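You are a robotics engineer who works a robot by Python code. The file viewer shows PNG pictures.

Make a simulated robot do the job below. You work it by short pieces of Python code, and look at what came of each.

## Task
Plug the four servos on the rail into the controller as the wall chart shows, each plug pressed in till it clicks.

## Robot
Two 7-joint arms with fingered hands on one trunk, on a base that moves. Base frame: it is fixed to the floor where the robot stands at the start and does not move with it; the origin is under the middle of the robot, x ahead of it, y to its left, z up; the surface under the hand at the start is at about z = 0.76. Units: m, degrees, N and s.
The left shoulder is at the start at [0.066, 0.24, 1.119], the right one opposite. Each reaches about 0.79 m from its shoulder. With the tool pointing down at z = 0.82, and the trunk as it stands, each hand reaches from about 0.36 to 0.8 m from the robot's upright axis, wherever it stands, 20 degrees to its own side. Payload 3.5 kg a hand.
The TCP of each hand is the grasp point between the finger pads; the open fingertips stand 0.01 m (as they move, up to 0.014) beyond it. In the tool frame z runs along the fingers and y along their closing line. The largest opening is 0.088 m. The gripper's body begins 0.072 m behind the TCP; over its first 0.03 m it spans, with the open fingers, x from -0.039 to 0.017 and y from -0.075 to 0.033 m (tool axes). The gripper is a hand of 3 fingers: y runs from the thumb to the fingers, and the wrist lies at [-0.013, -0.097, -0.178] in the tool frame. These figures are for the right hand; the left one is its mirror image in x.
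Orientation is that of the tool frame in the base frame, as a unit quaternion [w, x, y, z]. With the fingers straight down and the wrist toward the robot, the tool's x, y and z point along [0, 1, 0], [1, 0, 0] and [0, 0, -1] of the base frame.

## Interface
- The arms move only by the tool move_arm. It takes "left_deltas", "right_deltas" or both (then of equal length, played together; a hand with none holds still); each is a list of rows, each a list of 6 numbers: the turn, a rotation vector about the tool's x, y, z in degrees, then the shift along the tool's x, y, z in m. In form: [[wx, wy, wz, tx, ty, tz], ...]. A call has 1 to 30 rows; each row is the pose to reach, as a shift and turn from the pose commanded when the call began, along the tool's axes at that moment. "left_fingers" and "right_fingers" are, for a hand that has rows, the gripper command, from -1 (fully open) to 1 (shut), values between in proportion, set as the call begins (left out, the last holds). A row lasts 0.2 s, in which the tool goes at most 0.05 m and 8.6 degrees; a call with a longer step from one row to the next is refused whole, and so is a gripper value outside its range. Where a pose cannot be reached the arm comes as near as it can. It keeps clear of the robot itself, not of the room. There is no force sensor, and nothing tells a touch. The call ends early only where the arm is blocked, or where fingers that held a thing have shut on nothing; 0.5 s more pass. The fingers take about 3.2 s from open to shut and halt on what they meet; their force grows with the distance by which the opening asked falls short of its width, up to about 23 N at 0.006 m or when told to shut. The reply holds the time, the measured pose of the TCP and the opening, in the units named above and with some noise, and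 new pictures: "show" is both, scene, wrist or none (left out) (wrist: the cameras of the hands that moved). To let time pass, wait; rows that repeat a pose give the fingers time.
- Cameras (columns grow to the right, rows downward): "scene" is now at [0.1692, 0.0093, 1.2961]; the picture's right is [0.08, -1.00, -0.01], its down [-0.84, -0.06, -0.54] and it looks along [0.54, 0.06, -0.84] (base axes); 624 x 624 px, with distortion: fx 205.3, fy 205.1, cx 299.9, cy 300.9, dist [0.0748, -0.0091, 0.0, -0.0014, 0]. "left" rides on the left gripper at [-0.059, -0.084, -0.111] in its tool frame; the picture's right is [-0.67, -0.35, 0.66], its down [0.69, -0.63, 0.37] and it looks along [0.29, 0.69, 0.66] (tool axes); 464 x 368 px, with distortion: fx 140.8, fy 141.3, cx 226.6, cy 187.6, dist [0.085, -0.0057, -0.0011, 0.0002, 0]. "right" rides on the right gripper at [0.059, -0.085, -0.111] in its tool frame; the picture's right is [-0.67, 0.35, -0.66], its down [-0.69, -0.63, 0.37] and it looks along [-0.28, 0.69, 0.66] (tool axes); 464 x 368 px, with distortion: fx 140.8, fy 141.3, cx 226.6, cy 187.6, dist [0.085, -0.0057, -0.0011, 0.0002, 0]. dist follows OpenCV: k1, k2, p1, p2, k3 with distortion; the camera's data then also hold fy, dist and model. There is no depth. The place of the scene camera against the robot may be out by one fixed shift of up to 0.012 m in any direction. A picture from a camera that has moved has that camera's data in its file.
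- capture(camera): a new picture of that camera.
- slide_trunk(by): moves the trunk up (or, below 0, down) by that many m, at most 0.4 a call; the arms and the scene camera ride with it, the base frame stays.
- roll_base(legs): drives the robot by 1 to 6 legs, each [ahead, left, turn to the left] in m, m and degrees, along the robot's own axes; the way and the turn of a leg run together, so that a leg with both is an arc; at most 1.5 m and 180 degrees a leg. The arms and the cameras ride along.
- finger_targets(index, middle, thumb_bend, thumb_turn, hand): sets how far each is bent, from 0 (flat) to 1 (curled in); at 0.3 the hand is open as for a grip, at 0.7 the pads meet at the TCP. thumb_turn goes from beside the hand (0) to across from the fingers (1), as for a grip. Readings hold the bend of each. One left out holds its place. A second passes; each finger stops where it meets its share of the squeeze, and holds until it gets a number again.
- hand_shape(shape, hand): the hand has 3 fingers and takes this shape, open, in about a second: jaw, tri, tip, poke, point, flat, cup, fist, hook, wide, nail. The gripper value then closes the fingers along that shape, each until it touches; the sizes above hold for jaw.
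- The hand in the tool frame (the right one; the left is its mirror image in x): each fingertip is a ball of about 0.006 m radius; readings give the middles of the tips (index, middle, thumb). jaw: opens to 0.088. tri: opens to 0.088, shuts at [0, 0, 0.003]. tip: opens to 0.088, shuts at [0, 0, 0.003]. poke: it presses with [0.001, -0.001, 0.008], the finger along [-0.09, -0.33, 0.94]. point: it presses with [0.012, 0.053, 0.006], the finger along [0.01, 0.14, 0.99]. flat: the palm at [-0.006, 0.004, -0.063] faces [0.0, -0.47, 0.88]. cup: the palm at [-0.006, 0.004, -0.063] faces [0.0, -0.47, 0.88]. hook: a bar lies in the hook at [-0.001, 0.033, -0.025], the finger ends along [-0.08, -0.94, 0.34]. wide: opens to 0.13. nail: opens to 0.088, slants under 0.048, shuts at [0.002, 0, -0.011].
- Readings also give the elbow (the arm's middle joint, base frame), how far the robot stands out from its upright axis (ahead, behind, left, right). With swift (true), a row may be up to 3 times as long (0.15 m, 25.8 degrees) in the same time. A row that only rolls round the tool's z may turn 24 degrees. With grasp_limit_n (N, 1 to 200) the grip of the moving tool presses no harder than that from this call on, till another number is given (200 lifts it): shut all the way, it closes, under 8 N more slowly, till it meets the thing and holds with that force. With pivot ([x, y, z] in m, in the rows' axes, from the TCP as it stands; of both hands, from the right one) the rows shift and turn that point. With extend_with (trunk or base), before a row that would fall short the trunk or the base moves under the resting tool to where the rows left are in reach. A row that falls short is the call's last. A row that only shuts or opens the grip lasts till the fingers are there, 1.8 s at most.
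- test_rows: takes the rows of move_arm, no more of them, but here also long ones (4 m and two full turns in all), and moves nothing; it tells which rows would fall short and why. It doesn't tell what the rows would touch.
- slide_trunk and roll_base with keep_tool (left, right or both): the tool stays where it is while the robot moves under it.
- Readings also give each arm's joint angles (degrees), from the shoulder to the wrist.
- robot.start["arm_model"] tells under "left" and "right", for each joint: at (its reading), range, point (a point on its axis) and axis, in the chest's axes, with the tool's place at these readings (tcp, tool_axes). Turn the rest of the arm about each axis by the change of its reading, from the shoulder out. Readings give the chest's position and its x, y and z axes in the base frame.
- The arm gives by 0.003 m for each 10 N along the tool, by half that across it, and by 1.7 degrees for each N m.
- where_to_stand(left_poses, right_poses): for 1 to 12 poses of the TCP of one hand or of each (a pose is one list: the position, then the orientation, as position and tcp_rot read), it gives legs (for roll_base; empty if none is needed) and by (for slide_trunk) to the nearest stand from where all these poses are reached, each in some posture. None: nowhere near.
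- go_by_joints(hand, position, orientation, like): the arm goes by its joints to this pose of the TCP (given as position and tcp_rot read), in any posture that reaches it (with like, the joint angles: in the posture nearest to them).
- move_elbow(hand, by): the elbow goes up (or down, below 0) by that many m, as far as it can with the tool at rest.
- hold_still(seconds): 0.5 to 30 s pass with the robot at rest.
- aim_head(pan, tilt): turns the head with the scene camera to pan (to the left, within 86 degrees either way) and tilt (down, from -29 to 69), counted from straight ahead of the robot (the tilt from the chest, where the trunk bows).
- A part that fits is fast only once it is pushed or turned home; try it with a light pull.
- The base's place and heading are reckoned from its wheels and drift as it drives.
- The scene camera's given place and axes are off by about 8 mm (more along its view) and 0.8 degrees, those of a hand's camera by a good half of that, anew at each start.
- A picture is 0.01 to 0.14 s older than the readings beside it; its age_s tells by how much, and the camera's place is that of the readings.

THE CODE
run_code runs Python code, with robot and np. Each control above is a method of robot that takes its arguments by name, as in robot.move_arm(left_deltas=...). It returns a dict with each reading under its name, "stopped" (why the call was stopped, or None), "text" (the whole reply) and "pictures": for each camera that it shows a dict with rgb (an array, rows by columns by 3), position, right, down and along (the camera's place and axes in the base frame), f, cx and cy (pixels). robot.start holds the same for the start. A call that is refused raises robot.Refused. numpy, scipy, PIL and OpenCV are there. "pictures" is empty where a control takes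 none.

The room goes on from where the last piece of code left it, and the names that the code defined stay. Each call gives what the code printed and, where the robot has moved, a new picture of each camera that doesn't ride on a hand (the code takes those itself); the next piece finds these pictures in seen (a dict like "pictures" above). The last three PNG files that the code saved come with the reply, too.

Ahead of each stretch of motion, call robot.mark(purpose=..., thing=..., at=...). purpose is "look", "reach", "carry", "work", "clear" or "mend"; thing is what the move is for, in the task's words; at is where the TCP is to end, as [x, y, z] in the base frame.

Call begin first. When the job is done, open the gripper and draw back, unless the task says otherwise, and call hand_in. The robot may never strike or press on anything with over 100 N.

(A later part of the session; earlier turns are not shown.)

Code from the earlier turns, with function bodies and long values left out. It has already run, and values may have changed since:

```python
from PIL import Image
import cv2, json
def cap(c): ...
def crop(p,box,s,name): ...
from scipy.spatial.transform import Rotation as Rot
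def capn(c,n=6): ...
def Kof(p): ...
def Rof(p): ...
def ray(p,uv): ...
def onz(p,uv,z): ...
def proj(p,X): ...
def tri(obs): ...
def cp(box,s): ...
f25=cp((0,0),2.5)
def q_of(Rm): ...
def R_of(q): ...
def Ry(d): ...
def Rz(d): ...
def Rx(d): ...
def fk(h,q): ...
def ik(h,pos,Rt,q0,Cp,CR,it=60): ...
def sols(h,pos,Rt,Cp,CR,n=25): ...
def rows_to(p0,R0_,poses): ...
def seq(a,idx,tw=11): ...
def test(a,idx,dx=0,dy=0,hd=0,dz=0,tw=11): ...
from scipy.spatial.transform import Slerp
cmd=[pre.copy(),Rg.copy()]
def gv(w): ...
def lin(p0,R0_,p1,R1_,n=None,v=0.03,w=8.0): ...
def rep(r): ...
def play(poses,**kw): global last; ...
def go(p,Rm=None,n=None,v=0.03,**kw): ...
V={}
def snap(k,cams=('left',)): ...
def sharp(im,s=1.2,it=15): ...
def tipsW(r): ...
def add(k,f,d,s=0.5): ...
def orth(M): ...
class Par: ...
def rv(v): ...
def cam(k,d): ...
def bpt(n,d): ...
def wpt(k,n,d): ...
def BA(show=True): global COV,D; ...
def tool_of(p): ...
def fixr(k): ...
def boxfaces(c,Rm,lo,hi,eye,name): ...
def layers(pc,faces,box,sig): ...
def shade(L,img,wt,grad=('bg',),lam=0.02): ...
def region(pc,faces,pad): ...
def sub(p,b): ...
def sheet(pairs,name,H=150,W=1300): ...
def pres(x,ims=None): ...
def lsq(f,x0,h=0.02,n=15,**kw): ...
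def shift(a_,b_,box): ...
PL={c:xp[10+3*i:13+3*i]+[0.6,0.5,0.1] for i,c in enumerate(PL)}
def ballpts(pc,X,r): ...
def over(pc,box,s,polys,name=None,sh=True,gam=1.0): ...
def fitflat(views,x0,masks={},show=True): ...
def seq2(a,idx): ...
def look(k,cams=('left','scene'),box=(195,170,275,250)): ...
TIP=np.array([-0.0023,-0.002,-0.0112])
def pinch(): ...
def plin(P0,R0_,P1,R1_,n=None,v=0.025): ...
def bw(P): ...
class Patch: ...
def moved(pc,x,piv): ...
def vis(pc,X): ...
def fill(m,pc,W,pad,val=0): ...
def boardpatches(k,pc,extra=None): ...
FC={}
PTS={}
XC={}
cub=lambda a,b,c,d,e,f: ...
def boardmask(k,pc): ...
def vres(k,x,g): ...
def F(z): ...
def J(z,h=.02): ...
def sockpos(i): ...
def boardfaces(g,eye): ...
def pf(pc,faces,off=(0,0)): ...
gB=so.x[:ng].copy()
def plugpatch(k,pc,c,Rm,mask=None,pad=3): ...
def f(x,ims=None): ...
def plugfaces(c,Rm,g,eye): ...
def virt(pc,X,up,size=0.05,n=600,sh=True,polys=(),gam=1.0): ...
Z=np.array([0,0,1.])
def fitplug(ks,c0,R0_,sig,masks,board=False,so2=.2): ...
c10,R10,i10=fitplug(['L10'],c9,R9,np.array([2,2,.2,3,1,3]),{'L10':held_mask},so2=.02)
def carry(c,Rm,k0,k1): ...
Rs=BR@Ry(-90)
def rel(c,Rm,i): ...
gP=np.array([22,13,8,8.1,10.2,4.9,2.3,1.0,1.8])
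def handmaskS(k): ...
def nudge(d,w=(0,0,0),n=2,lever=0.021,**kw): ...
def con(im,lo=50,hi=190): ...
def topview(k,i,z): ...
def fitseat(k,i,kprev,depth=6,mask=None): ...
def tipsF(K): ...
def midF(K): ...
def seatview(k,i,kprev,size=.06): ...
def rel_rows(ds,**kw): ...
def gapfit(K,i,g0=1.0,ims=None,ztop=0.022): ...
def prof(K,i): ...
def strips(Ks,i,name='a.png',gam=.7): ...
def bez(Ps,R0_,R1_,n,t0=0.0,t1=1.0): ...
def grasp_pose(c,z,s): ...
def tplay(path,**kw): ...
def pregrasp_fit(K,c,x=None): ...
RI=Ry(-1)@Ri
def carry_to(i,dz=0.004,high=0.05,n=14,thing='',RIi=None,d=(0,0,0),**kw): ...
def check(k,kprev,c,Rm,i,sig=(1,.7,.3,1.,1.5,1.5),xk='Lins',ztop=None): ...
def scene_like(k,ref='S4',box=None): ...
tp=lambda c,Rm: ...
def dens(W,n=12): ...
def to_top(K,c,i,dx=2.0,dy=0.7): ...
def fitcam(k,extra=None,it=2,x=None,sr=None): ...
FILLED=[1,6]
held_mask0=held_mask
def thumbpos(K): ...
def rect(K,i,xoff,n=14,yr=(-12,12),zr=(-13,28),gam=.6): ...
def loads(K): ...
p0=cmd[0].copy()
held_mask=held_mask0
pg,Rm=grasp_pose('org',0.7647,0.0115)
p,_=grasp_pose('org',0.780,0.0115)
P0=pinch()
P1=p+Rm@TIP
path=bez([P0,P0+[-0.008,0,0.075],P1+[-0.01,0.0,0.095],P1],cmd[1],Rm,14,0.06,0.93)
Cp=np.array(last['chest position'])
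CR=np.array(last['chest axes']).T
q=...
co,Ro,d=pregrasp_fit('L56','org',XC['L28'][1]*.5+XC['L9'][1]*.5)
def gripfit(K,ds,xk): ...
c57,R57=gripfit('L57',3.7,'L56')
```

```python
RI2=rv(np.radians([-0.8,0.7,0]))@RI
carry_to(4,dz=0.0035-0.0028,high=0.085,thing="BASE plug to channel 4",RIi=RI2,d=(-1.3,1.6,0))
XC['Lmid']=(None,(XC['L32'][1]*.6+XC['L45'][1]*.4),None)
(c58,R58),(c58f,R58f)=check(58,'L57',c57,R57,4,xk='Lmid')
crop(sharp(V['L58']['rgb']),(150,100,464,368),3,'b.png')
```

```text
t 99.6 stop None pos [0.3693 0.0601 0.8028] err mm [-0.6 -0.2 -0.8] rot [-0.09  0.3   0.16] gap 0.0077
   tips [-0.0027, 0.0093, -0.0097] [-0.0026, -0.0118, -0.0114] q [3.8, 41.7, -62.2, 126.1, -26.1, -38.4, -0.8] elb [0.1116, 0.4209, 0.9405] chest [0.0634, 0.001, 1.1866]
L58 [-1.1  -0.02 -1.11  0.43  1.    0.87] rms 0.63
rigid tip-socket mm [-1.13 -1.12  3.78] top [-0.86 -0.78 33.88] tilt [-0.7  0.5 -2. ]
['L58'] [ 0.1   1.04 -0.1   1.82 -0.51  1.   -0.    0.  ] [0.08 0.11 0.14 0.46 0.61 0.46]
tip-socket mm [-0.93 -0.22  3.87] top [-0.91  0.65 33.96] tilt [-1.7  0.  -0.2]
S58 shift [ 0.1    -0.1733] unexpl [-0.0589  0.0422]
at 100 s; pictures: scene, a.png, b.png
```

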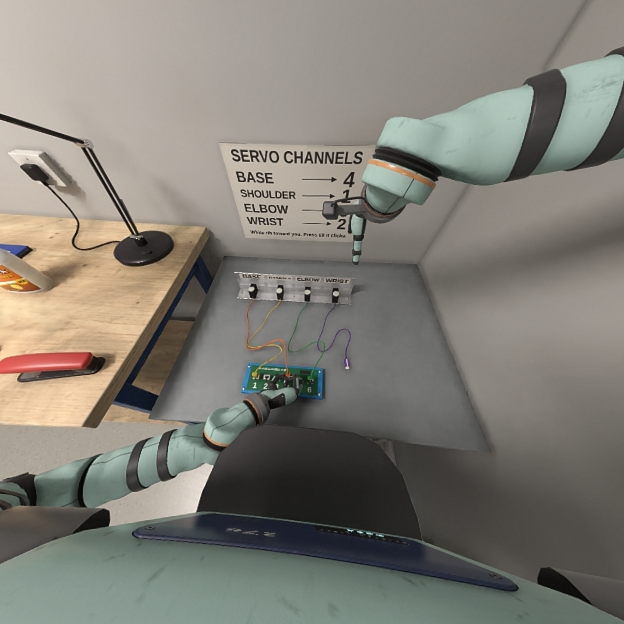

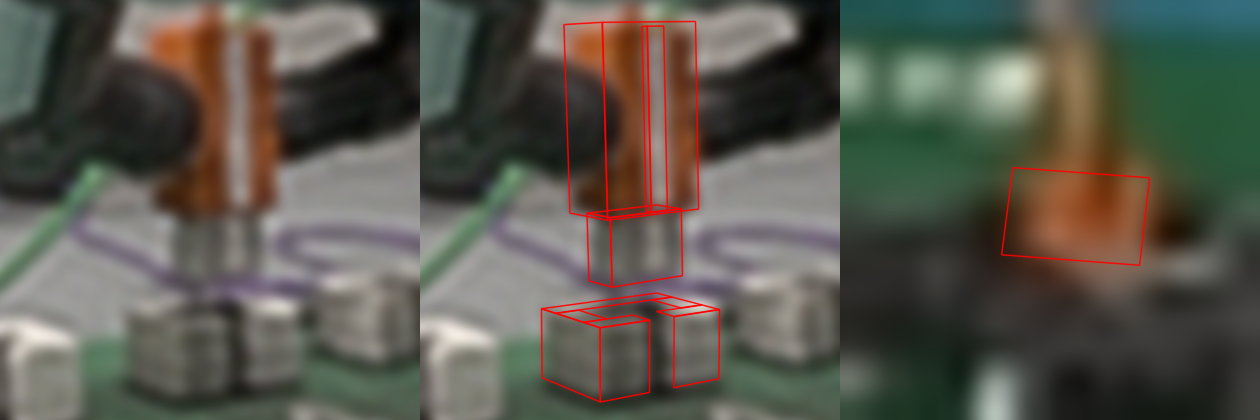

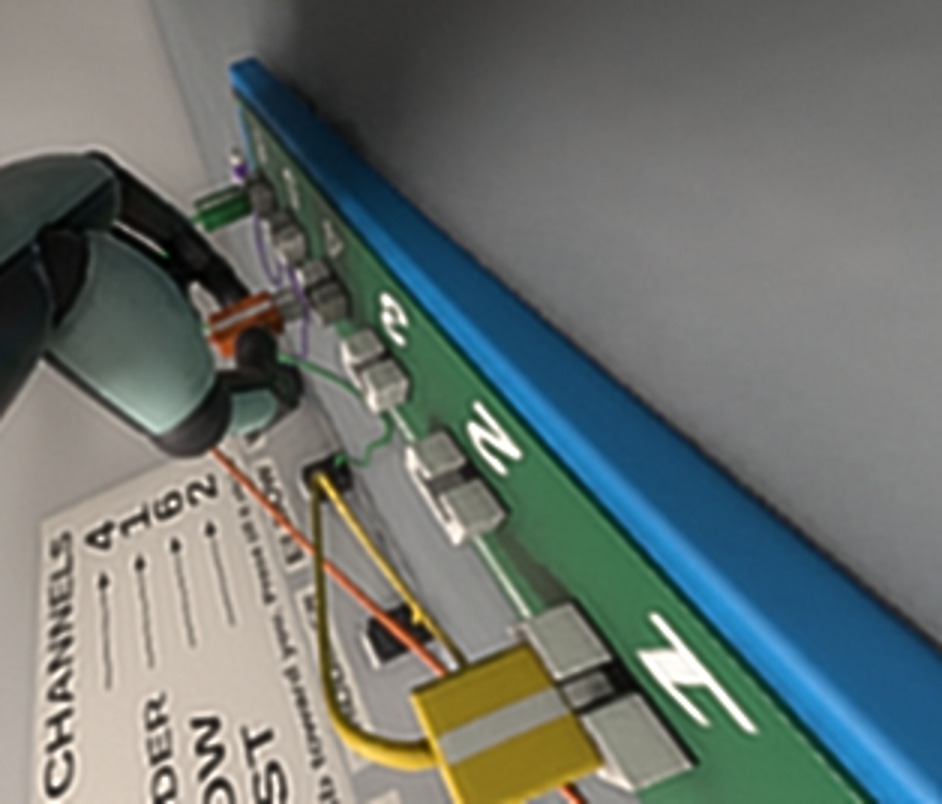

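```python
Image.fromarray(np.hstack([rect('L58',1,-4,n=12),rect('L58',6,-4,n=12)])).save('b.png')
robot.mark(purpose="work",thing="BASE plug into channel 4",at=[float(x) for x in cmd[0]+[0.001,0.0004,-0.012]])
nudge([0.9,0.5,-2.3],w=(1,0,0),n=2)
(c59,R59),(c59f,R59f)=check(59,'L58',c58f,R58f,4,xk='L58')
```

```text
t 100.5 stop None pos [0.3713 0.0593 0.8022] err mm [ 0.5 -1.1  0.9] rot [-0.17  0.15  0.17] gap 0.0077
   tips [-0.0018, 0.0094, -0.01] [-0.002, -0.0124, -0.0119] q [4.2, 41.4, -62.4, 125.7, -25.8, -39.1, -1.3] elb [0.1105, 0.4189, 0.9393] chest [0.0632, 0.0004, 1.1874]
L59 [-5.65  0.8   0.77  0.84  0.95  1.03] rms 0.84
rigid tip-socket mm [-2.65  0.64  5.4 ] top [-2.86  0.86 35.49] tilt [-0.4 -0.4 -0.1]
['L59'] [-0.28 -0.47  0.09  1.07  2.22  0.83 -0.01  0.  ] [0.08 0.11 0.14 0.47 0.61 0.47]
tip-socket mm [-3.06  0.05  5.13] top [-2.1   0.71 35.2 ] tilt [-1.2  1.8  1. ]
S59 shift [ 0.0427 -0.2123] unexpl [-0.0618  0.0113]
at 100 s; pictures: scene, b.png, a.png
```

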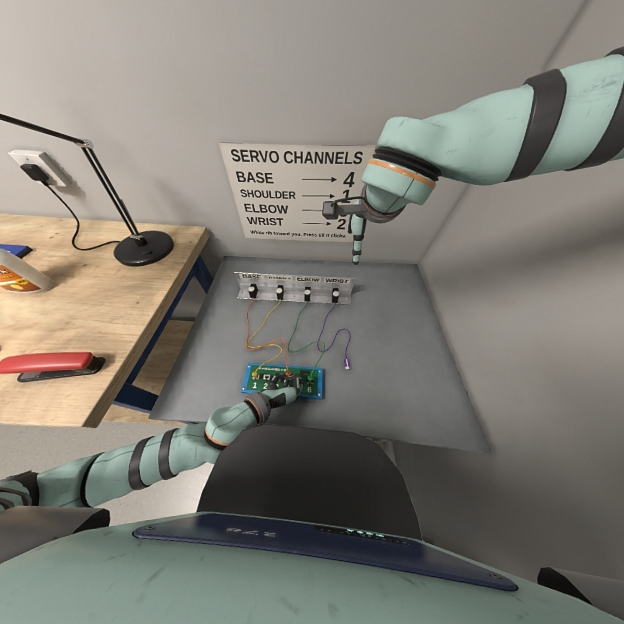

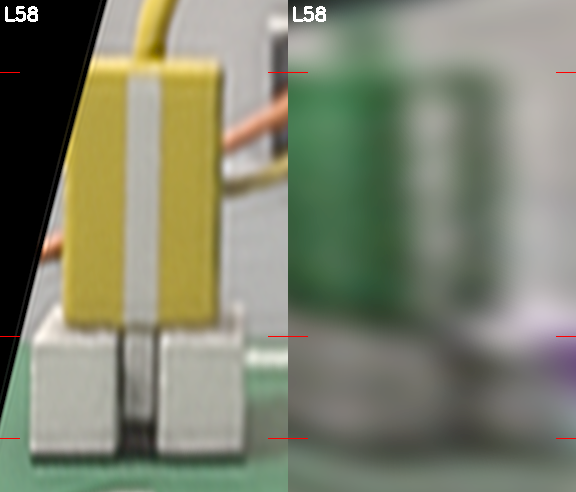

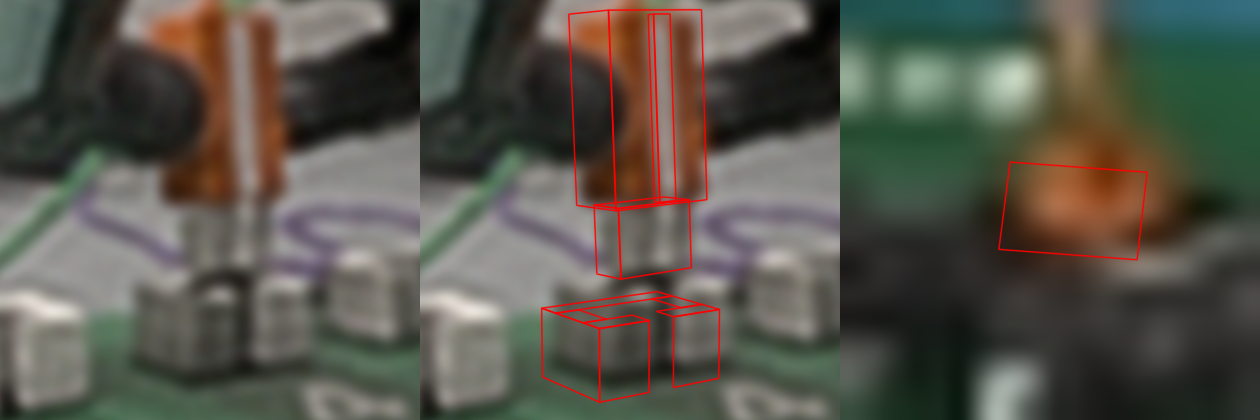

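```python
gB[6]=2.0
def fitcam(k,extra=None,it=2,x=None,sr=None):
    pc0=cam(k,D);xr=np.array(x,float);x=xr.copy();piv=np.array(V[k]['r']['left_position'])
    def ex(M):
        if pc0['position'][2]<0.85: yy,xx=np.mgrid[:M.shape[0],:M.shape[1]];M[np.hypot(xx-226,yy-187)>165]=0
    for _ in range(it):
        PT=boardpatches(k,moved(pc0,x,piv),ex)
        def f(x):
            pc=moved(pc0,x,piv);PF=pf(pc,boardfaces(gB,pc['position']))
            e=np.concatenate([p.res(PF) for p in PT]);e=e/(1+(e/1.5)**2)**.25
            return np.concatenate([e,(x-xr)/[.5,.5,.5,.04,.04,.04]])
        f0=f(x)
        for j in range(6):
            Jm=np.stack([(f(x+.04*e)-f0)/.04 for e in np.eye(6)],1);dx=-np.linalg.lstsq(Jm,f0,rcond=None)[0];dx*=min(1,.6/np.abs(dx[:3]).max())
            f1=f(x+dx)
            if f1@f1>f0@f0: break
            x=x+dx;f0=f1
    print(k,x.round(2),'rms',np.sqrt((f0**2).mean()).round(2))
    FC[k]=moved(pc0,x,piv);PTS[k]=PT;XC[k]=(pc0,x,piv)
fitcam('L58',x=XC['L58'][1]);fitcam('L59',x=XC['L58'][1]+[0,0,-1,0,0,0])
def recheck(k,kprev,c,Rm,i,sig=(1,.7,.3,1.,1.5,1.5)):
    K='L%s'%k
    c0,R0_=carry(c,Rm,kprev,K);print('rigid',end=' ');rel(c0,R0_,i)
    c1,R1_,ims=fitplug([K],c0,R0_,np.array(sig),{K:held_mask},board=True,so2=.02);e,w=rel(c1,R1_,i)
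    pc=FC[K];pol=[W for g in plugfaces(c1,R1_,gP,pc['position']) for n,W in g if n[0] in 'bnr']+[W for g in boardfaces(gB,pc['position']) for n,W in g if n[:3] in('s%dt'%i,'s%do'%i)]
    Image.fromarray(np.hstack([virt(pc,sockpos(i)+[0,0,.012],Z,.05,420,polys=pp,gam=.8) for pp in([],pol)]+[topview('S%s'%k,i,(e[2]+30.1)/1000)])).save('a.png')
    return (c0,R0_),(c1,R1_)
_,(c58f,R58f)=recheck(58,'L57',c57,R57,4);_,(c59f,R59f)=recheck(59,'L58',c58f,R58f,4)
```

```text
L58 [-1.25  0.05 -1.11  0.43  1.22  0.89] rms 0.66
L59 [-2.6   0.17 -2.85  0.41  1.43  0.86] rms 0.66
rigid tip-socket mm [-1.35 -1.06  3.82] top [-0.95 -0.72 33.92] tilt [-0.7  0.7 -2. ]
['L58'] [ 0.03  1.06 -0.05  1.81 -0.31  0.85 -0.    0.  ] [0.08 0.11 0.14 0.46 0.6  0.46]
tip-socket mm [-1.22 -0.13  3.84] top [-0.98  0.67 33.93] tilt [-1.5  0.5 -0.2]
S58 shift [ 0.1    -0.1733] unexpl [-0.0589  0.0422]
rigid tip-socket mm [ 0.19 -0.05  1.76] top [ 0.34  0.31 31.86] tilt [-0.7  0.3 -0.2]
['L59'] [ 0.16 -0.76  0.1   0.83  2.06  2.15 -0.01 -0.  ] [0.09 0.12 0.14 0.48 0.61 0.48]
tip-socket mm [-0.2  -1.11  1.95] top [ 1.03  0.38 31.98] tilt [-2.8  2.3  0.6]
S59 shift [ 0.0427 -0.2123] unexpl [-0.0618  0.0113]
at 100 s; pictures: a.png
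```

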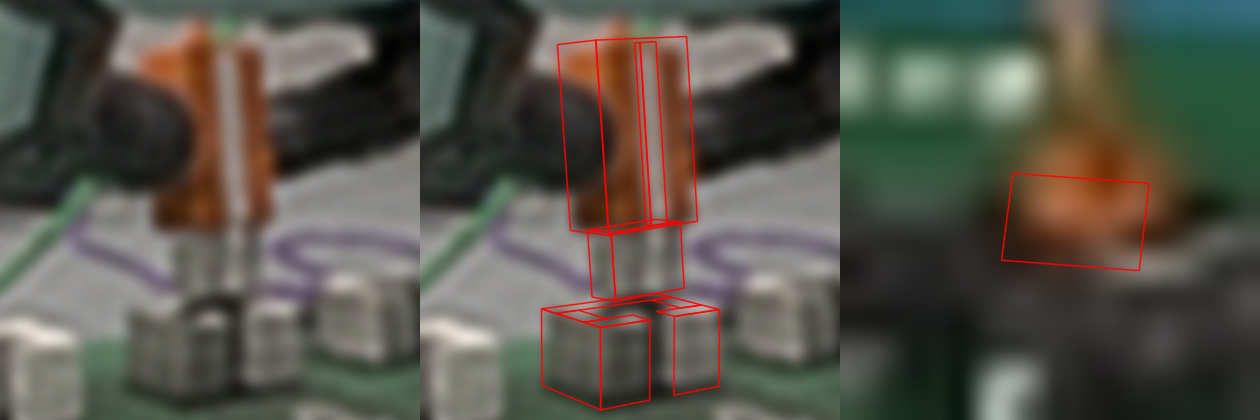

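```python
_,(c60f,R60f)=check(60,'L58',c58f,R58f,4,xk='L59',sig=(1,.5,1.5,1.,6,1.0))
Image.fromarray(np.hstack([over(V[k],(210,182,260,232),8,[],gam=.6) for k in('L57','L58','L60')])).save('b.png')
Image.fromarray(np.hstack([over(V[k],(238,330,310,400),8,[],sh=False,gam=.7) for k in('S58','S60')])).save('c.png')
```

```text
L60 [-2.69  0.22 -2.84  0.39  1.59  0.87] rms 0.65
rigid tip-socket mm [ 0.06 -0.01  1.8 ] top [ 0.29  0.36 31.9 ] tilt [-0.7  0.4 -0.2]
['L60'] [ 0.05 -0.39  0.62  1.08  5.17  0.36 -0.01  0.  ] [0.1  0.19 0.28 0.48 0.82 0.44]
tip-socket mm [-1.29 -0.45  1.9 ] top [ 1.65  0.12 31.85] tilt [-1.1  5.6  0.8]
S60 shift [ 0.0398 -0.2156] unexpl [-0.0648  0.008 ]
at 100 s; pictures: a.png, b.png, c.png
```

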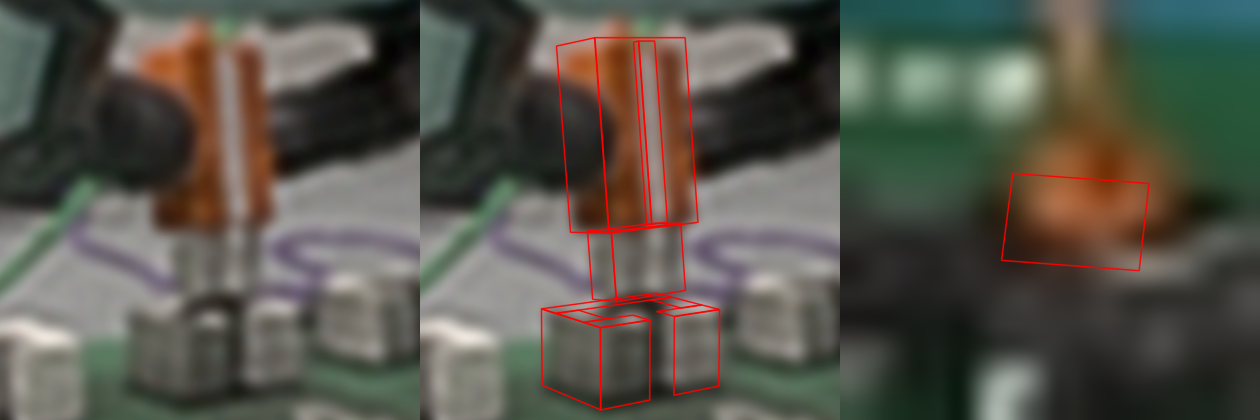

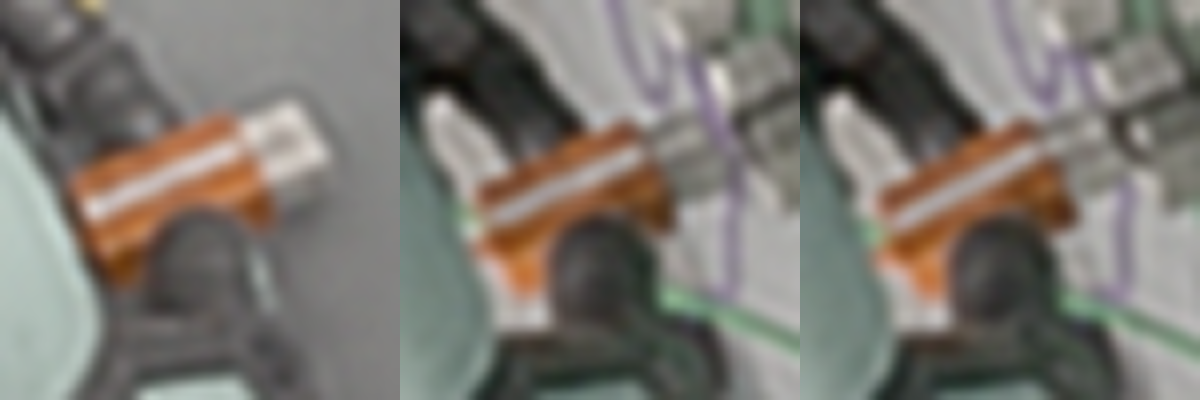

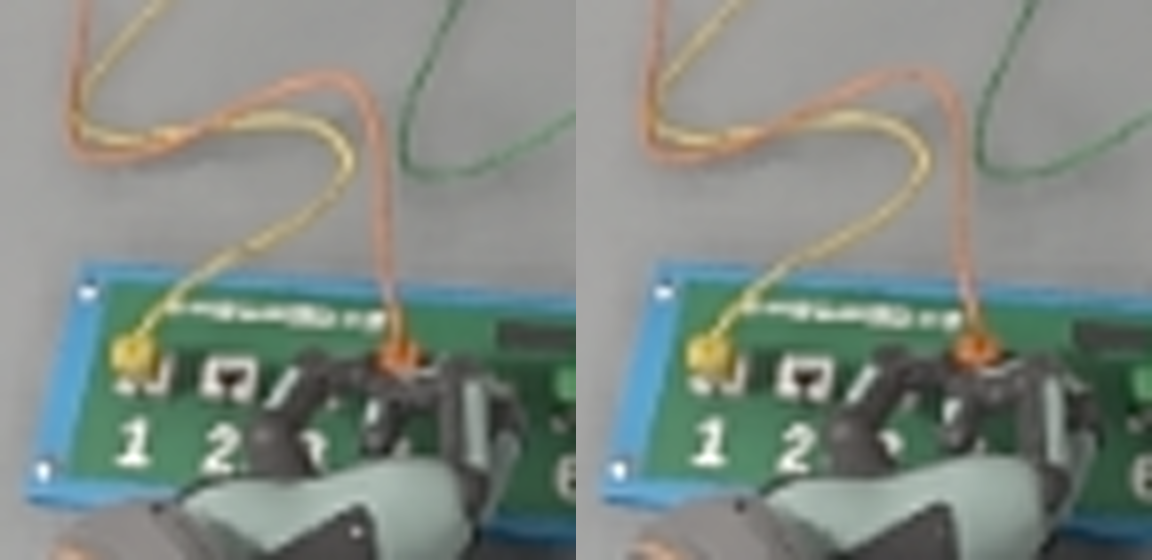

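```python
nudge([1.3,0.4,-0.2],w=(0.3,-4,0),n=2)
_,(c61f,R61f)=check(61,'L60',c60f,R60f,4,xk='L59',sig=(1,.5,1.0,1.,4,1.0))
```

```text
t 101.1 stop None pos [0.3701 0.0606 0.8018] err mm [-0.8 -0.2  0. ] rot [-0.21  0.04  0.23] gap 0.0077
   tips [-0.0018, 0.0094, -0.01] [-0.002, -0.0124, -0.0119] q [1.4, 40.2, -61.1, 124.1, -34.2, -35.6, -0.6] elb [0.0979, 0.4139, 0.9363] chest [0.0627, 0.0004, 1.1874]
L61 [-2.67  1.35 -2.23  0.23  1.63  1.01] rms 0.65
rigid tip-socket mm [-1.06  0.57  1.6 ] top [-0.13  0.97 31.69] tilt [-0.8  1.8  0.9]
['L61'] [-0.36 -0.38 -0.09  0.8   0.88 -0.05 -0.    0.  ] [0.08 0.18 0.25 0.48 0.76 0.43]
tip-socket mm [-1.1   0.19  1.25] top [ 0.3   0.57 31.32] tilt [-0.7  2.7  1.7]
S61 shift [ 0.0457 -0.2856] unexpl [-0.0789  0.027 ]
at 101 s; pictures: scene, a.png
```

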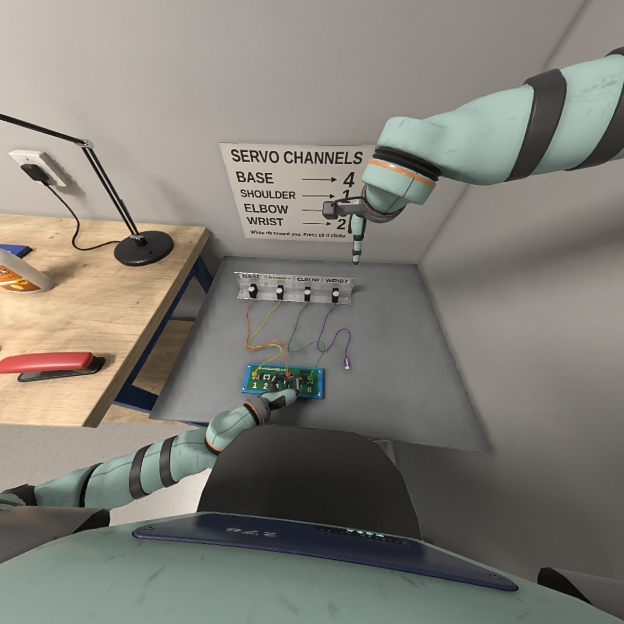

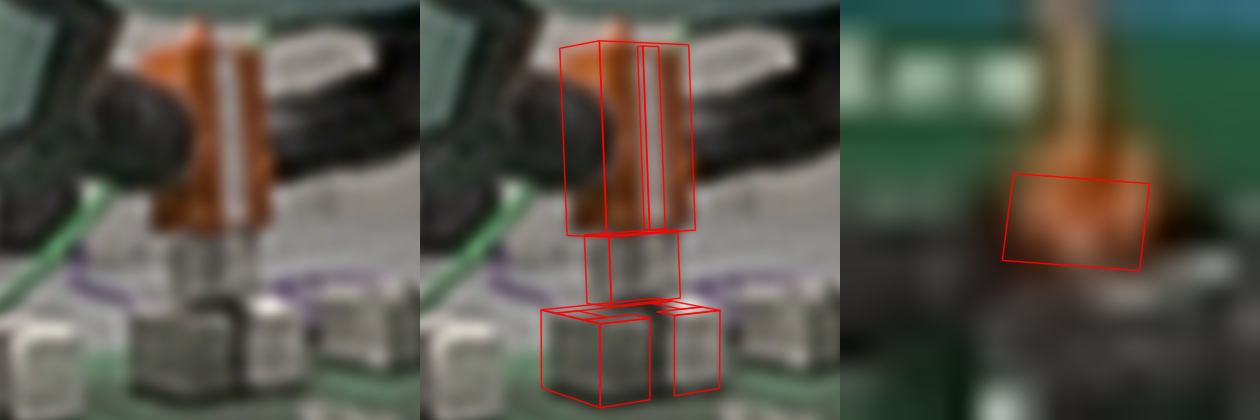

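```python
rel_rows([[0.4,0,-1],[0.5,0,-2.8],[0.5,0,-4.6],[0.5,0,-6.3]])
_,(c62f,R62f)=check(62,'L61',c61f,R61f,4,xk='L61',sig=(3,.5,1.0,1.,4,1.0))
```

```text
t 102.4 stop None pos [0.3703 0.0607 0.796 ] err mm [-1.1 -0.1  0.5] rot [-0.21  0.14  0.23] gap 0.0085
   tips [-0.003, 0.0088, -0.0098] [-0.0022, -0.012, -0.0124] q [1.0, 39.9, -60.9, 123.1, -35.3, -34.6, -0.2] elb [0.093, 0.4141, 0.9361] chest [0.0627, 0.0003, 1.1874]
L62 [-3.31  0.11 -1.03  0.19  1.91  1.12] rms 0.64
rigid tip-socket mm [-1.6   0.59 -3.26] top [-0.05  1.02 26.8 ] tilt [-0.8  3.   1.9]
['L62'] [ 1.44 -0.08 -0.22  0.59 -1.87  0.27 -0.   -0.  ] [0.11 0.15 0.19 0.47 0.8  0.45]
tip-socket mm [-1.04  0.51 -1.84] top [-0.47  1.05 28.25] tilt [-1.   1.1  2.5]
S62 shift [ 0.0328 -0.2819] unexpl [-0.1054  0.0314]
at 102 s; pictures: scene, a.png
```

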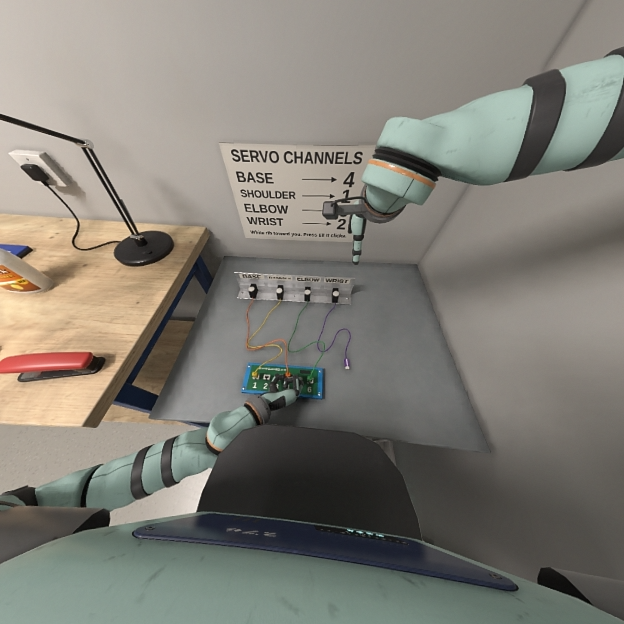

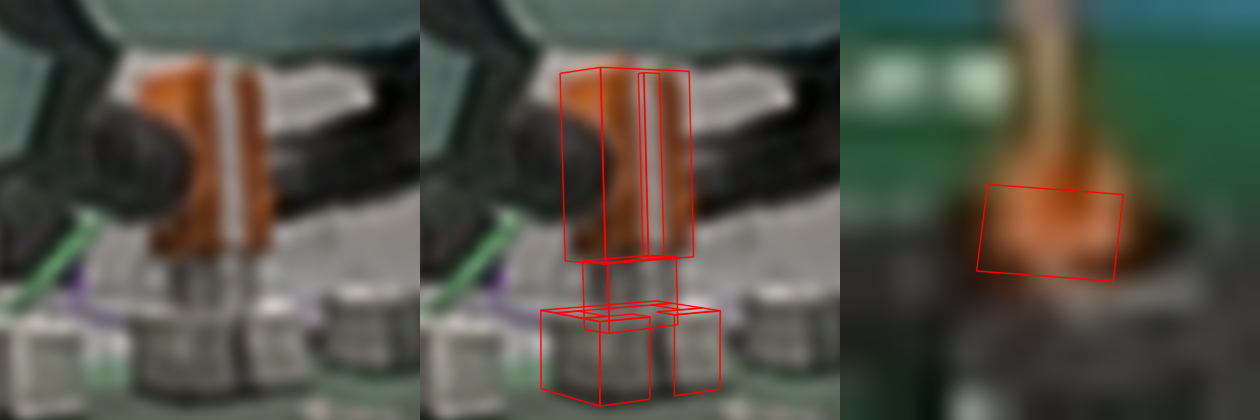

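```python
print(FC['L62']['position'])
nudge([0.3,0,-5.5],w=(0,2,0),n=3,lever=0,grasp_limit_n=16,left_fingers=1.0)
_,(c63f,R63f)=check(63,'L62',c62f,R62f,4,xk='L58',sig=(3,.5,1.0,1.,4,1.0));Image.open('a.png').save('b.png')
def to_top(K,c,i,dx=2.0,dy=0.7,Rt=None,w=0.018):
    top=(c[2]-sockpos(i)[2])*1000+22;m=(midF(K)-sockpos(i))*1000;lag=(last['left_position'][2]-cmd[0][2])*1000
    up=top+7-m[2];print('top',top,'mid',m,'lag',lag);assert top<26.8
    ds=[[0,0,lag*.7],[0,0,lag],[0,0,lag+.5],[dx*.3,dy*.3,lag+up*.35],[dx*.7,dy*.7,lag+up*.75],[dx,dy,lag+up]]
    sl=Slerp([0,1],Rot.from_matrix([cmd[1],cmd[1] if Rt is None else Rt]));P0=pinch()
    tplay([(P0+np.array(d)/1000-sl(t).as_matrix()@TIP,sl(t).as_matrix()) for d,t in zip(ds,(0,0,0,.35,.75,1))],left_fingers=gv(w),grasp_limit_n=200)
to_top('L63',c63f,4,dx=2.0,dy=0.7,Rt=RI2)
seatview(64,4,'L58')
```

```text
[0.2453 0.1417 0.8001]
t 103.5 stop None pos [0.3715 0.0592 0.7928] err mm [-0.1 -1.6  3.2] rot [-0.05  0.14  0.18] gap 0.0083
   tips [-0.0054, 0.0093, -0.01] [-0.0003, -0.0109, -0.0131] q [2.5, 40.2, -61.6, 123.2, -31.2, -36.1, -0.8] elb [0.1041, 0.4147, 0.9384] chest [0.0629, 0.0006, 1.1865]
L63 [-3.75  1.91 -1.31  0.32  1.34  1.03] rms 0.67
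rigid tip-socket mm [-0.69 -0.66 -5.1 ] top [ 0.6  -0.22 24.97] tilt [-0.8  2.5  2.4]
['L63'] [ 2.38 -0.03 -0.04  0.47 -5.5  -0.63  0.   -0.  ] [0.14 0.2  0.27 0.48 0.84 0.46]
tip-socket mm [ 0.23 -0.53 -2.73] top [-1.35 -0.55 27.33] tilt [-0.  -3.   2.9]
S63 shift [-0.0509 -0.3605] unexpl [-0.1506  0.0415]
top 27.36333107831366 mid [-3.1277  0.3205 11.7393] lag 3.2236352333062657
Traceback (most recent call last):
  File "code88", line 11, in <module>
    to_top('L63',c63f,4,dx=2.0,dy=0.7,Rt=RI2)
    ~~~~~~^^^^^^^^^^^^^^^^^^^^^^^^^^^^^^^^^^^
  File "code88", line 7, in to_top
    up=top+7-m[2];print('top',top,'mid',m,'lag',lag);assert top<26.8
                                                            ^^^^^^^^
AssertionError
at 103 s; pictures: scene, a.png, b.png
```

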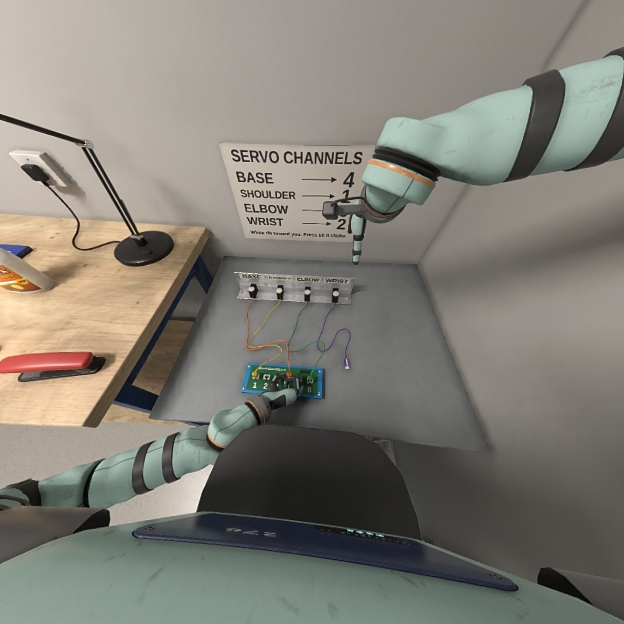

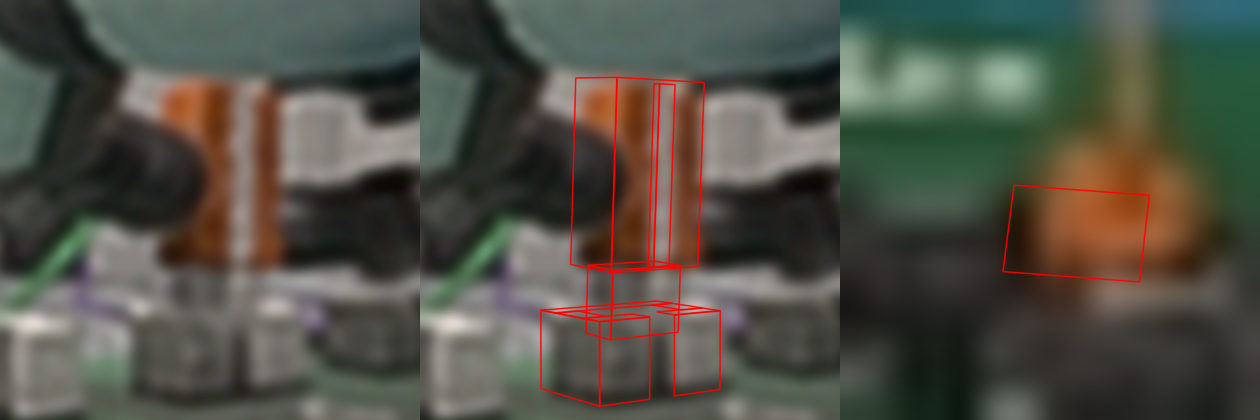

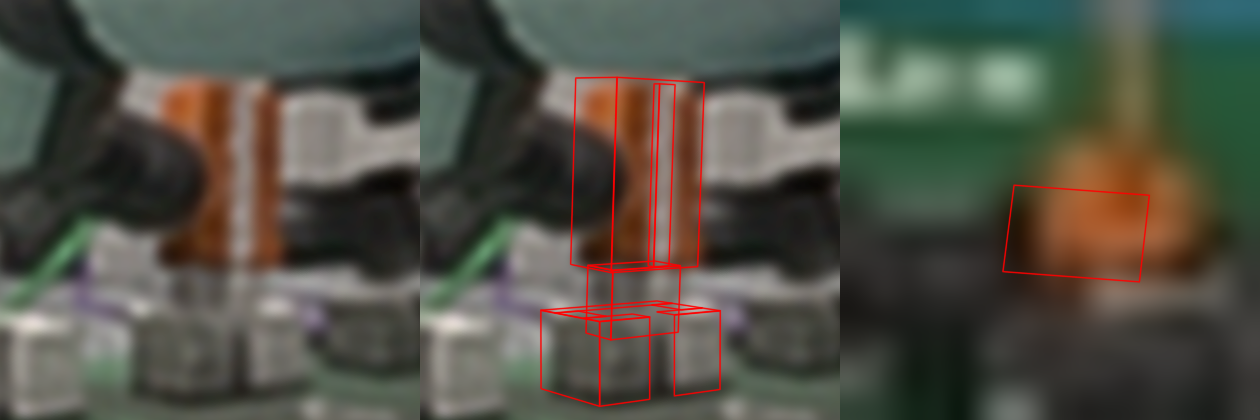

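```python
rel_rows([[0,1.0,-1],[0,1.8,-2.2]])
_,(c64f,R64f)=check(64,'L63',c63f,R63f,4,xk='L63',sig=(3,.7,.5,1.,2,2));Image.open('a.png').save('b.png')
if rel(c64f,R64f,4)[0][2]<-3.3:
    to_top('L64',c64f,4,dx=1.5,dy=-0.8,Rt=RI2)
    seatview(65,4,'L58')
```

```text
t 104.4 stop None pos [0.371  0.0605 0.79  ] err mm [-0.6 -2.1  2.6] rot [-0.09  0.04  0.02] gap 0.0082
   tips [-0.0032, 0.0085, -0.0109] [-0.0004, -0.0118, -0.0121] q [2.3, 40.2, -61.4, 122.7, -31.8, -35.3, -0.6] elb [0.1015, 0.4146, 0.9366] chest [0.0624, 0.0003, 1.1864]
L64 [-4.66  0.47 -1.59  0.19  1.58  1.19] rms 0.68
rigid tip-socket mm [-1.13  1.88 -5.26] top [-2.54  1.85 24.81] tilt [ 0.  -2.7  3. ]
['L64'] [ 0.66 -0.54 -0.07  0.09  2.33  3.63 -0.   -0.  ] [0.14 0.14 0.18 0.48 0.82 0.68]
tip-socket mm [-1.37  0.81 -4.6 ] top [-1.65  2.75 25.44] tilt [-3.7 -0.5  3. ]
S64 shift [-0.0028 -0.4548] unexpl [-0.1552  0.034 ]
tip-socket mm [-1.37  0.81 -4.6 ] top [-1.65  2.75 25.44] tilt [-3.7 -0.5  3. ]
top 25.48756328907207 mid [-4.4174  2.7097  9.222 ] lag 2.6236352333063317
t 106.0 stop None pos [0.3732 0.0602 0.8123] err mm [ 0.2 -1.5 -0.6] rot [-0.15  0.15  0.27] gap 0.0183
   tips [-0.0025, 0.0153, -0.0107] [-0.0028, -0.0162, -0.0118] q [4.4, 42.5, -61.7, 127.9, -23.7, -39.6, -1.8] elb [0.114, 0.427, 0.9443] chest [0.063, -0.0006, 1.1873]
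L65 [-2.04 -0.01 -1.79  0.66  1.48  0.76] rms 0.91
mid [ 0.5  2.4 33.2] chest [0.1004, 0.0004, 0.9949]
at 106 s; pictures: scene, b.png, a.png
```

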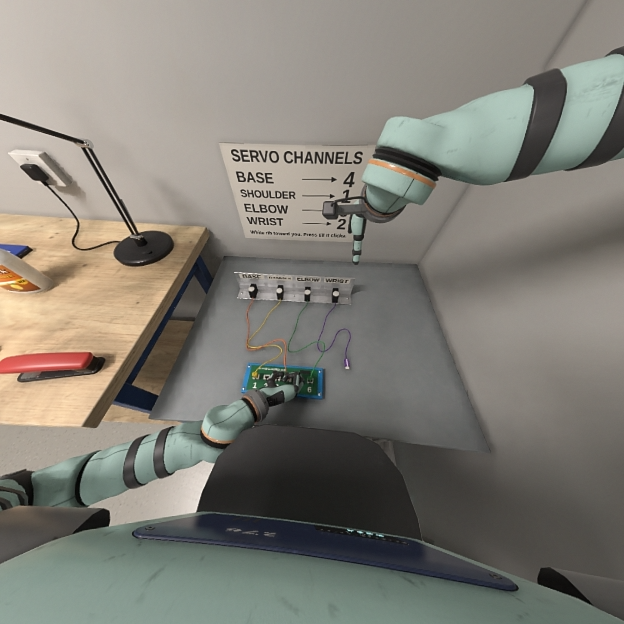

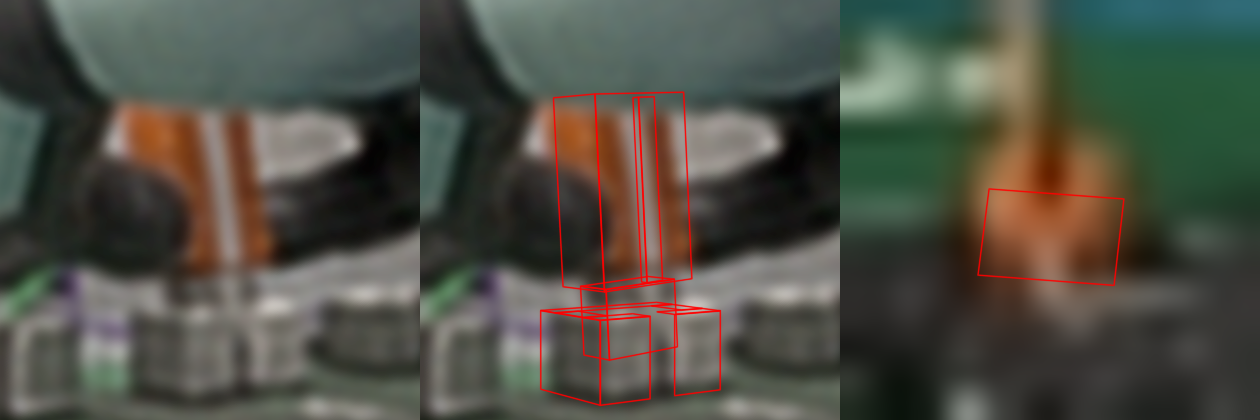

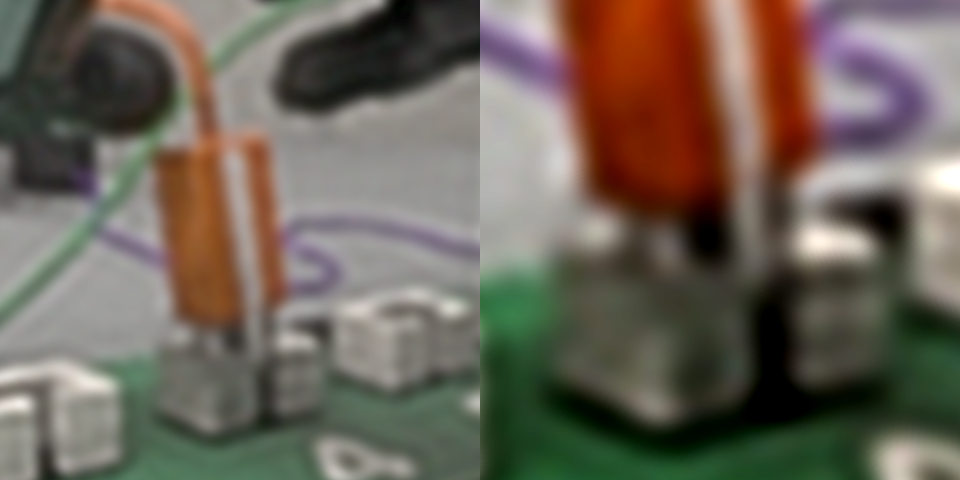

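```python
for x in([-2,0,-3.3,.5,1.3,.8],[-0.5,0,-3.3,.5,1.1,.8]): fitcam('L65',x=x)
scene_like('S65')
c65,R65,ims=fitplug(['L65'],sockpos(4)+[0.0005,0.0005,.0045],rv(np.radians([-4,5,0]))@Rs,np.array([3,.7,.7,2,8,8]),{'L65':lambda x,y:x>236},board=True,so2=.02);rel(c65,R65,4);print((midF('L65')-sockpos(4))*1000)
pc=FC['L65'];pol=[W for g in plugfaces(c65,R65,gP,pc['position']) for n,W in g if n[0] in 'bnr']+[W for g in boardfaces(gB,pc['position']) for n,W in g if n[:3] in('s4t','s4o')]
ps=FC['S65'];u,v=proj(ps,sockpos(4)+[0,0,.026])[0].astype(int)
Image.fromarray(np.hstack([virt(pc,sockpos(4)+[0,0,.014],Z,.06,560,polys=pol,gam=.7),over(ps,(u-14,v-14,u+14,v+14),20,tp(sockpos(4)+[0,0,.004],Rs),sh=False,gam=.6)])).save('a.png')
```

```text
L65 [-2.04 -0.27 -3.5   0.52  1.42  0.78] rms 0.64
L65 [-1.9  -0.34 -3.54  0.51  1.26  0.76] rms 0.63
S65 shift [ 0.0263 -0.1976] unexpl [-0.0968  0.0208]
['L65'] [-0.66 -0.87 -1.69  1.8   0.89  0.14 -0.01 -0.  ] [0.1  0.16 0.22 0.75 0.53 0.42]
tip-socket mm [ 1.29 -1.01 -4.27] top [ 4.39  1.15 25.59] tilt [-4.1  6.   1.8]
[ 0.5889  2.0926 31.3919]
at 106 s; pictures: a.png
```

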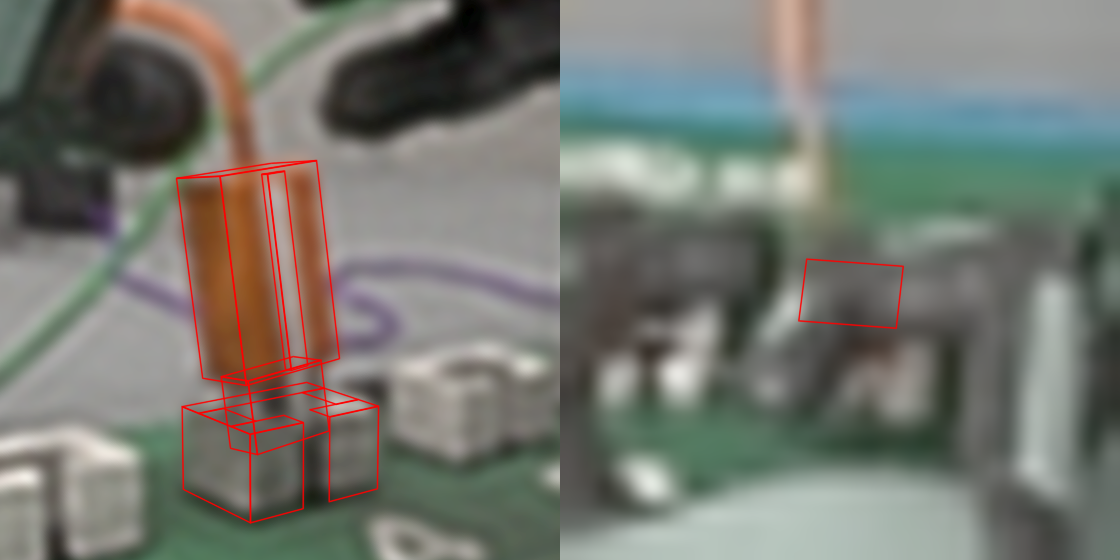

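```python
rel_rows([[1.2,0,1],[2,0,1.2],[2.2,0,1],[2.2,0,0],[1.5,-0.4,-2],[0.3,-0.9,-4],[-0.8,-1.3,-6.5]],left_fingers=gv(0.001))
seatview(66,4,'L65');loads('L66')
```

```text
t 107.9 stop None pos [0.3731 0.0589 0.8094] err mm [ 0.9 -1.5  3. ] rot [-0.19  0.05  0.11] gap 0.0002
   tips [-0.0041, 0.0012, -0.0118] [-0.0011, -0.0044, -0.0121] q [4.2, 41.8, -61.6, 126.8, -24.6, -38.7, -1.7] elb [0.1118, 0.4219, 0.944] chest [0.0625, -0.0011, 1.1873]
L66 [-3.82  0.03 -3.16  0.58  1.49  0.88] rms 0.65
mid [ 0.5 -0.2 27.2] chest [0.1, 0.0, 0.995]
L66 thumb -1.07 camlag 4.4 vislag 1.6 chest 0.1
at 108 s; pictures: scene, a.png
```

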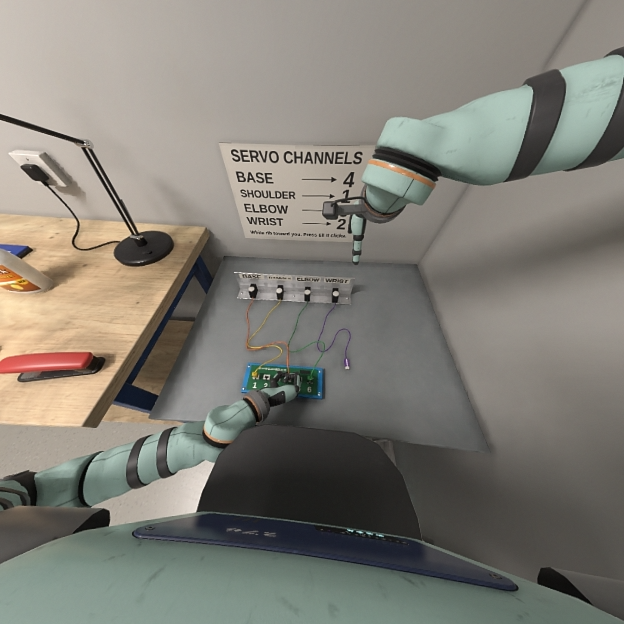

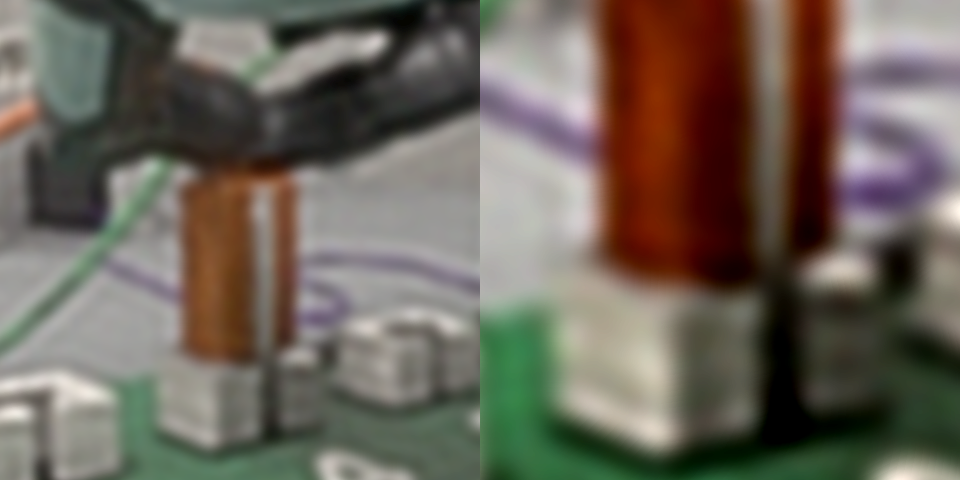

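```python
rel_rows([[-0.2,0.3,-2],[-0.4,0.5,-4.2]])
seatview(67,4,'L66');loads('L67')
rel_rows([[0,0,5.5],[0,0,8.5],[0,0,9],[0,-0.3,7.5],[0,-0.6,1.5],[0,-0.8,-4.8]],left_fingers=gv(0.019))
rel_rows([[0,0,0]],left_fingers=1.0,grasp_limit_n=10)
seatview(68,4,'L61');loads('L68')
rel_rows([[0,0,2],[0,0,3.7]])
seatview(69,4,'L68');loads('L69')
strips(['L66','L67','L68','L69'],4,gam=.6);print([prof('L%d'%k,4)[0] for k in(66,67,68,69)])
Image.fromarray(np.hstack([rect(K,1,-4,n=10) for K in('L58','L68','L69')])).save('b.png')
```

```text
t 108.7 stop None pos [0.3737 0.0594 0.8078] err mm [ 1.9 -1.5  5.6] rot [-0.39 -0.01 -0.  ] gap 0.0002
   tips [-0.0044, 0.0007, -0.0104] [-0.0017, -0.0064, -0.012] q [4.0, 41.7, -61.5, 126.5, -25.1, -38.4, -1.6] elb [0.1113, 0.4194, 0.9444] chest [0.0622, -0.0009, 1.1864]
L67 [-4.42  1.6  -1.42  0.62  0.93  1.5 ] rms 0.83
mid [-2.3 -0.3 26.9] chest [0.0996, -0.0003, 0.995]
L67 thumb -1.42 camlag 6.6 vislag 5.5 chest 0.0996
t 110.3 stop None pos [0.3726 0.0593 0.7974] err mm [ 0.8 -0.8 -0. ] rot [-0.09  0.15  0.17] gap 0.0203
   tips [-0.0014, 0.0166, -0.0106] [-0.0016, -0.0165, -0.0119] q [3.2, 40.9, -61.3, 124.6, -27.1, -36.6, -1.4] elb [0.1067, 0.4188, 0.9391] chest [0.0634, 0.0002, 1.1883]
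t 111.8 stop None pos [0.3729 0.0591 0.7978] err mm [ 1.1 -1.   0.4] rot [-0.09  0.15  0.17] gap 0.0077
   tips [-0.0047, 0.0064, -0.0102] [-0.0015, -0.0137, -0.0128] q [3.2, 40.9, -61.3, 124.7, -27.0, -36.7, -1.4] elb [0.1067, 0.4188, 0.9391] chest [0.0637, 0.0, 1.1883]
L68 [-3.3   0.38 -1.08  0.26  1.77  1.19] rms 0.62
mid [-1.4  0.3 16.9] chest [0.1004, 0.0002, 0.9949]
L68 thumb -0.96 camlag 0.9 vislag 0.3 chest 0.1004
t 112.5 stop None pos [0.3728 0.0595 0.7997] err mm [ 1.  -0.6 -1.4] rot [0.07 0.15 0.12] gap 0.0065
   tips [-0.0025, 0.0067, -0.0104] [-0.0032, -0.013, -0.0125] q [3.2, 41.1, -61.3, 125.1, -26.7, -37.0, -1.6] elb [0.1073, 0.4161, 0.9378] chest [0.0638, -0.0, 1.1871]
L69 [-2.61 -0.19 -1.86  0.35  1.89  1.17] rms 0.69
mid [-1.4  0.7 18.3] chest [0.1009, 0.0004, 0.9949]
L69 thumb -1.68 camlag -0.6 vislag -2.0 chest 0.1009
[np.float64(1.0), np.float64(0.3000000000000007), np.float64(0.5999999999999996), np.float64(0.5999999999999996)]
at 113 s; pictures: scene, a.png, b.png
```

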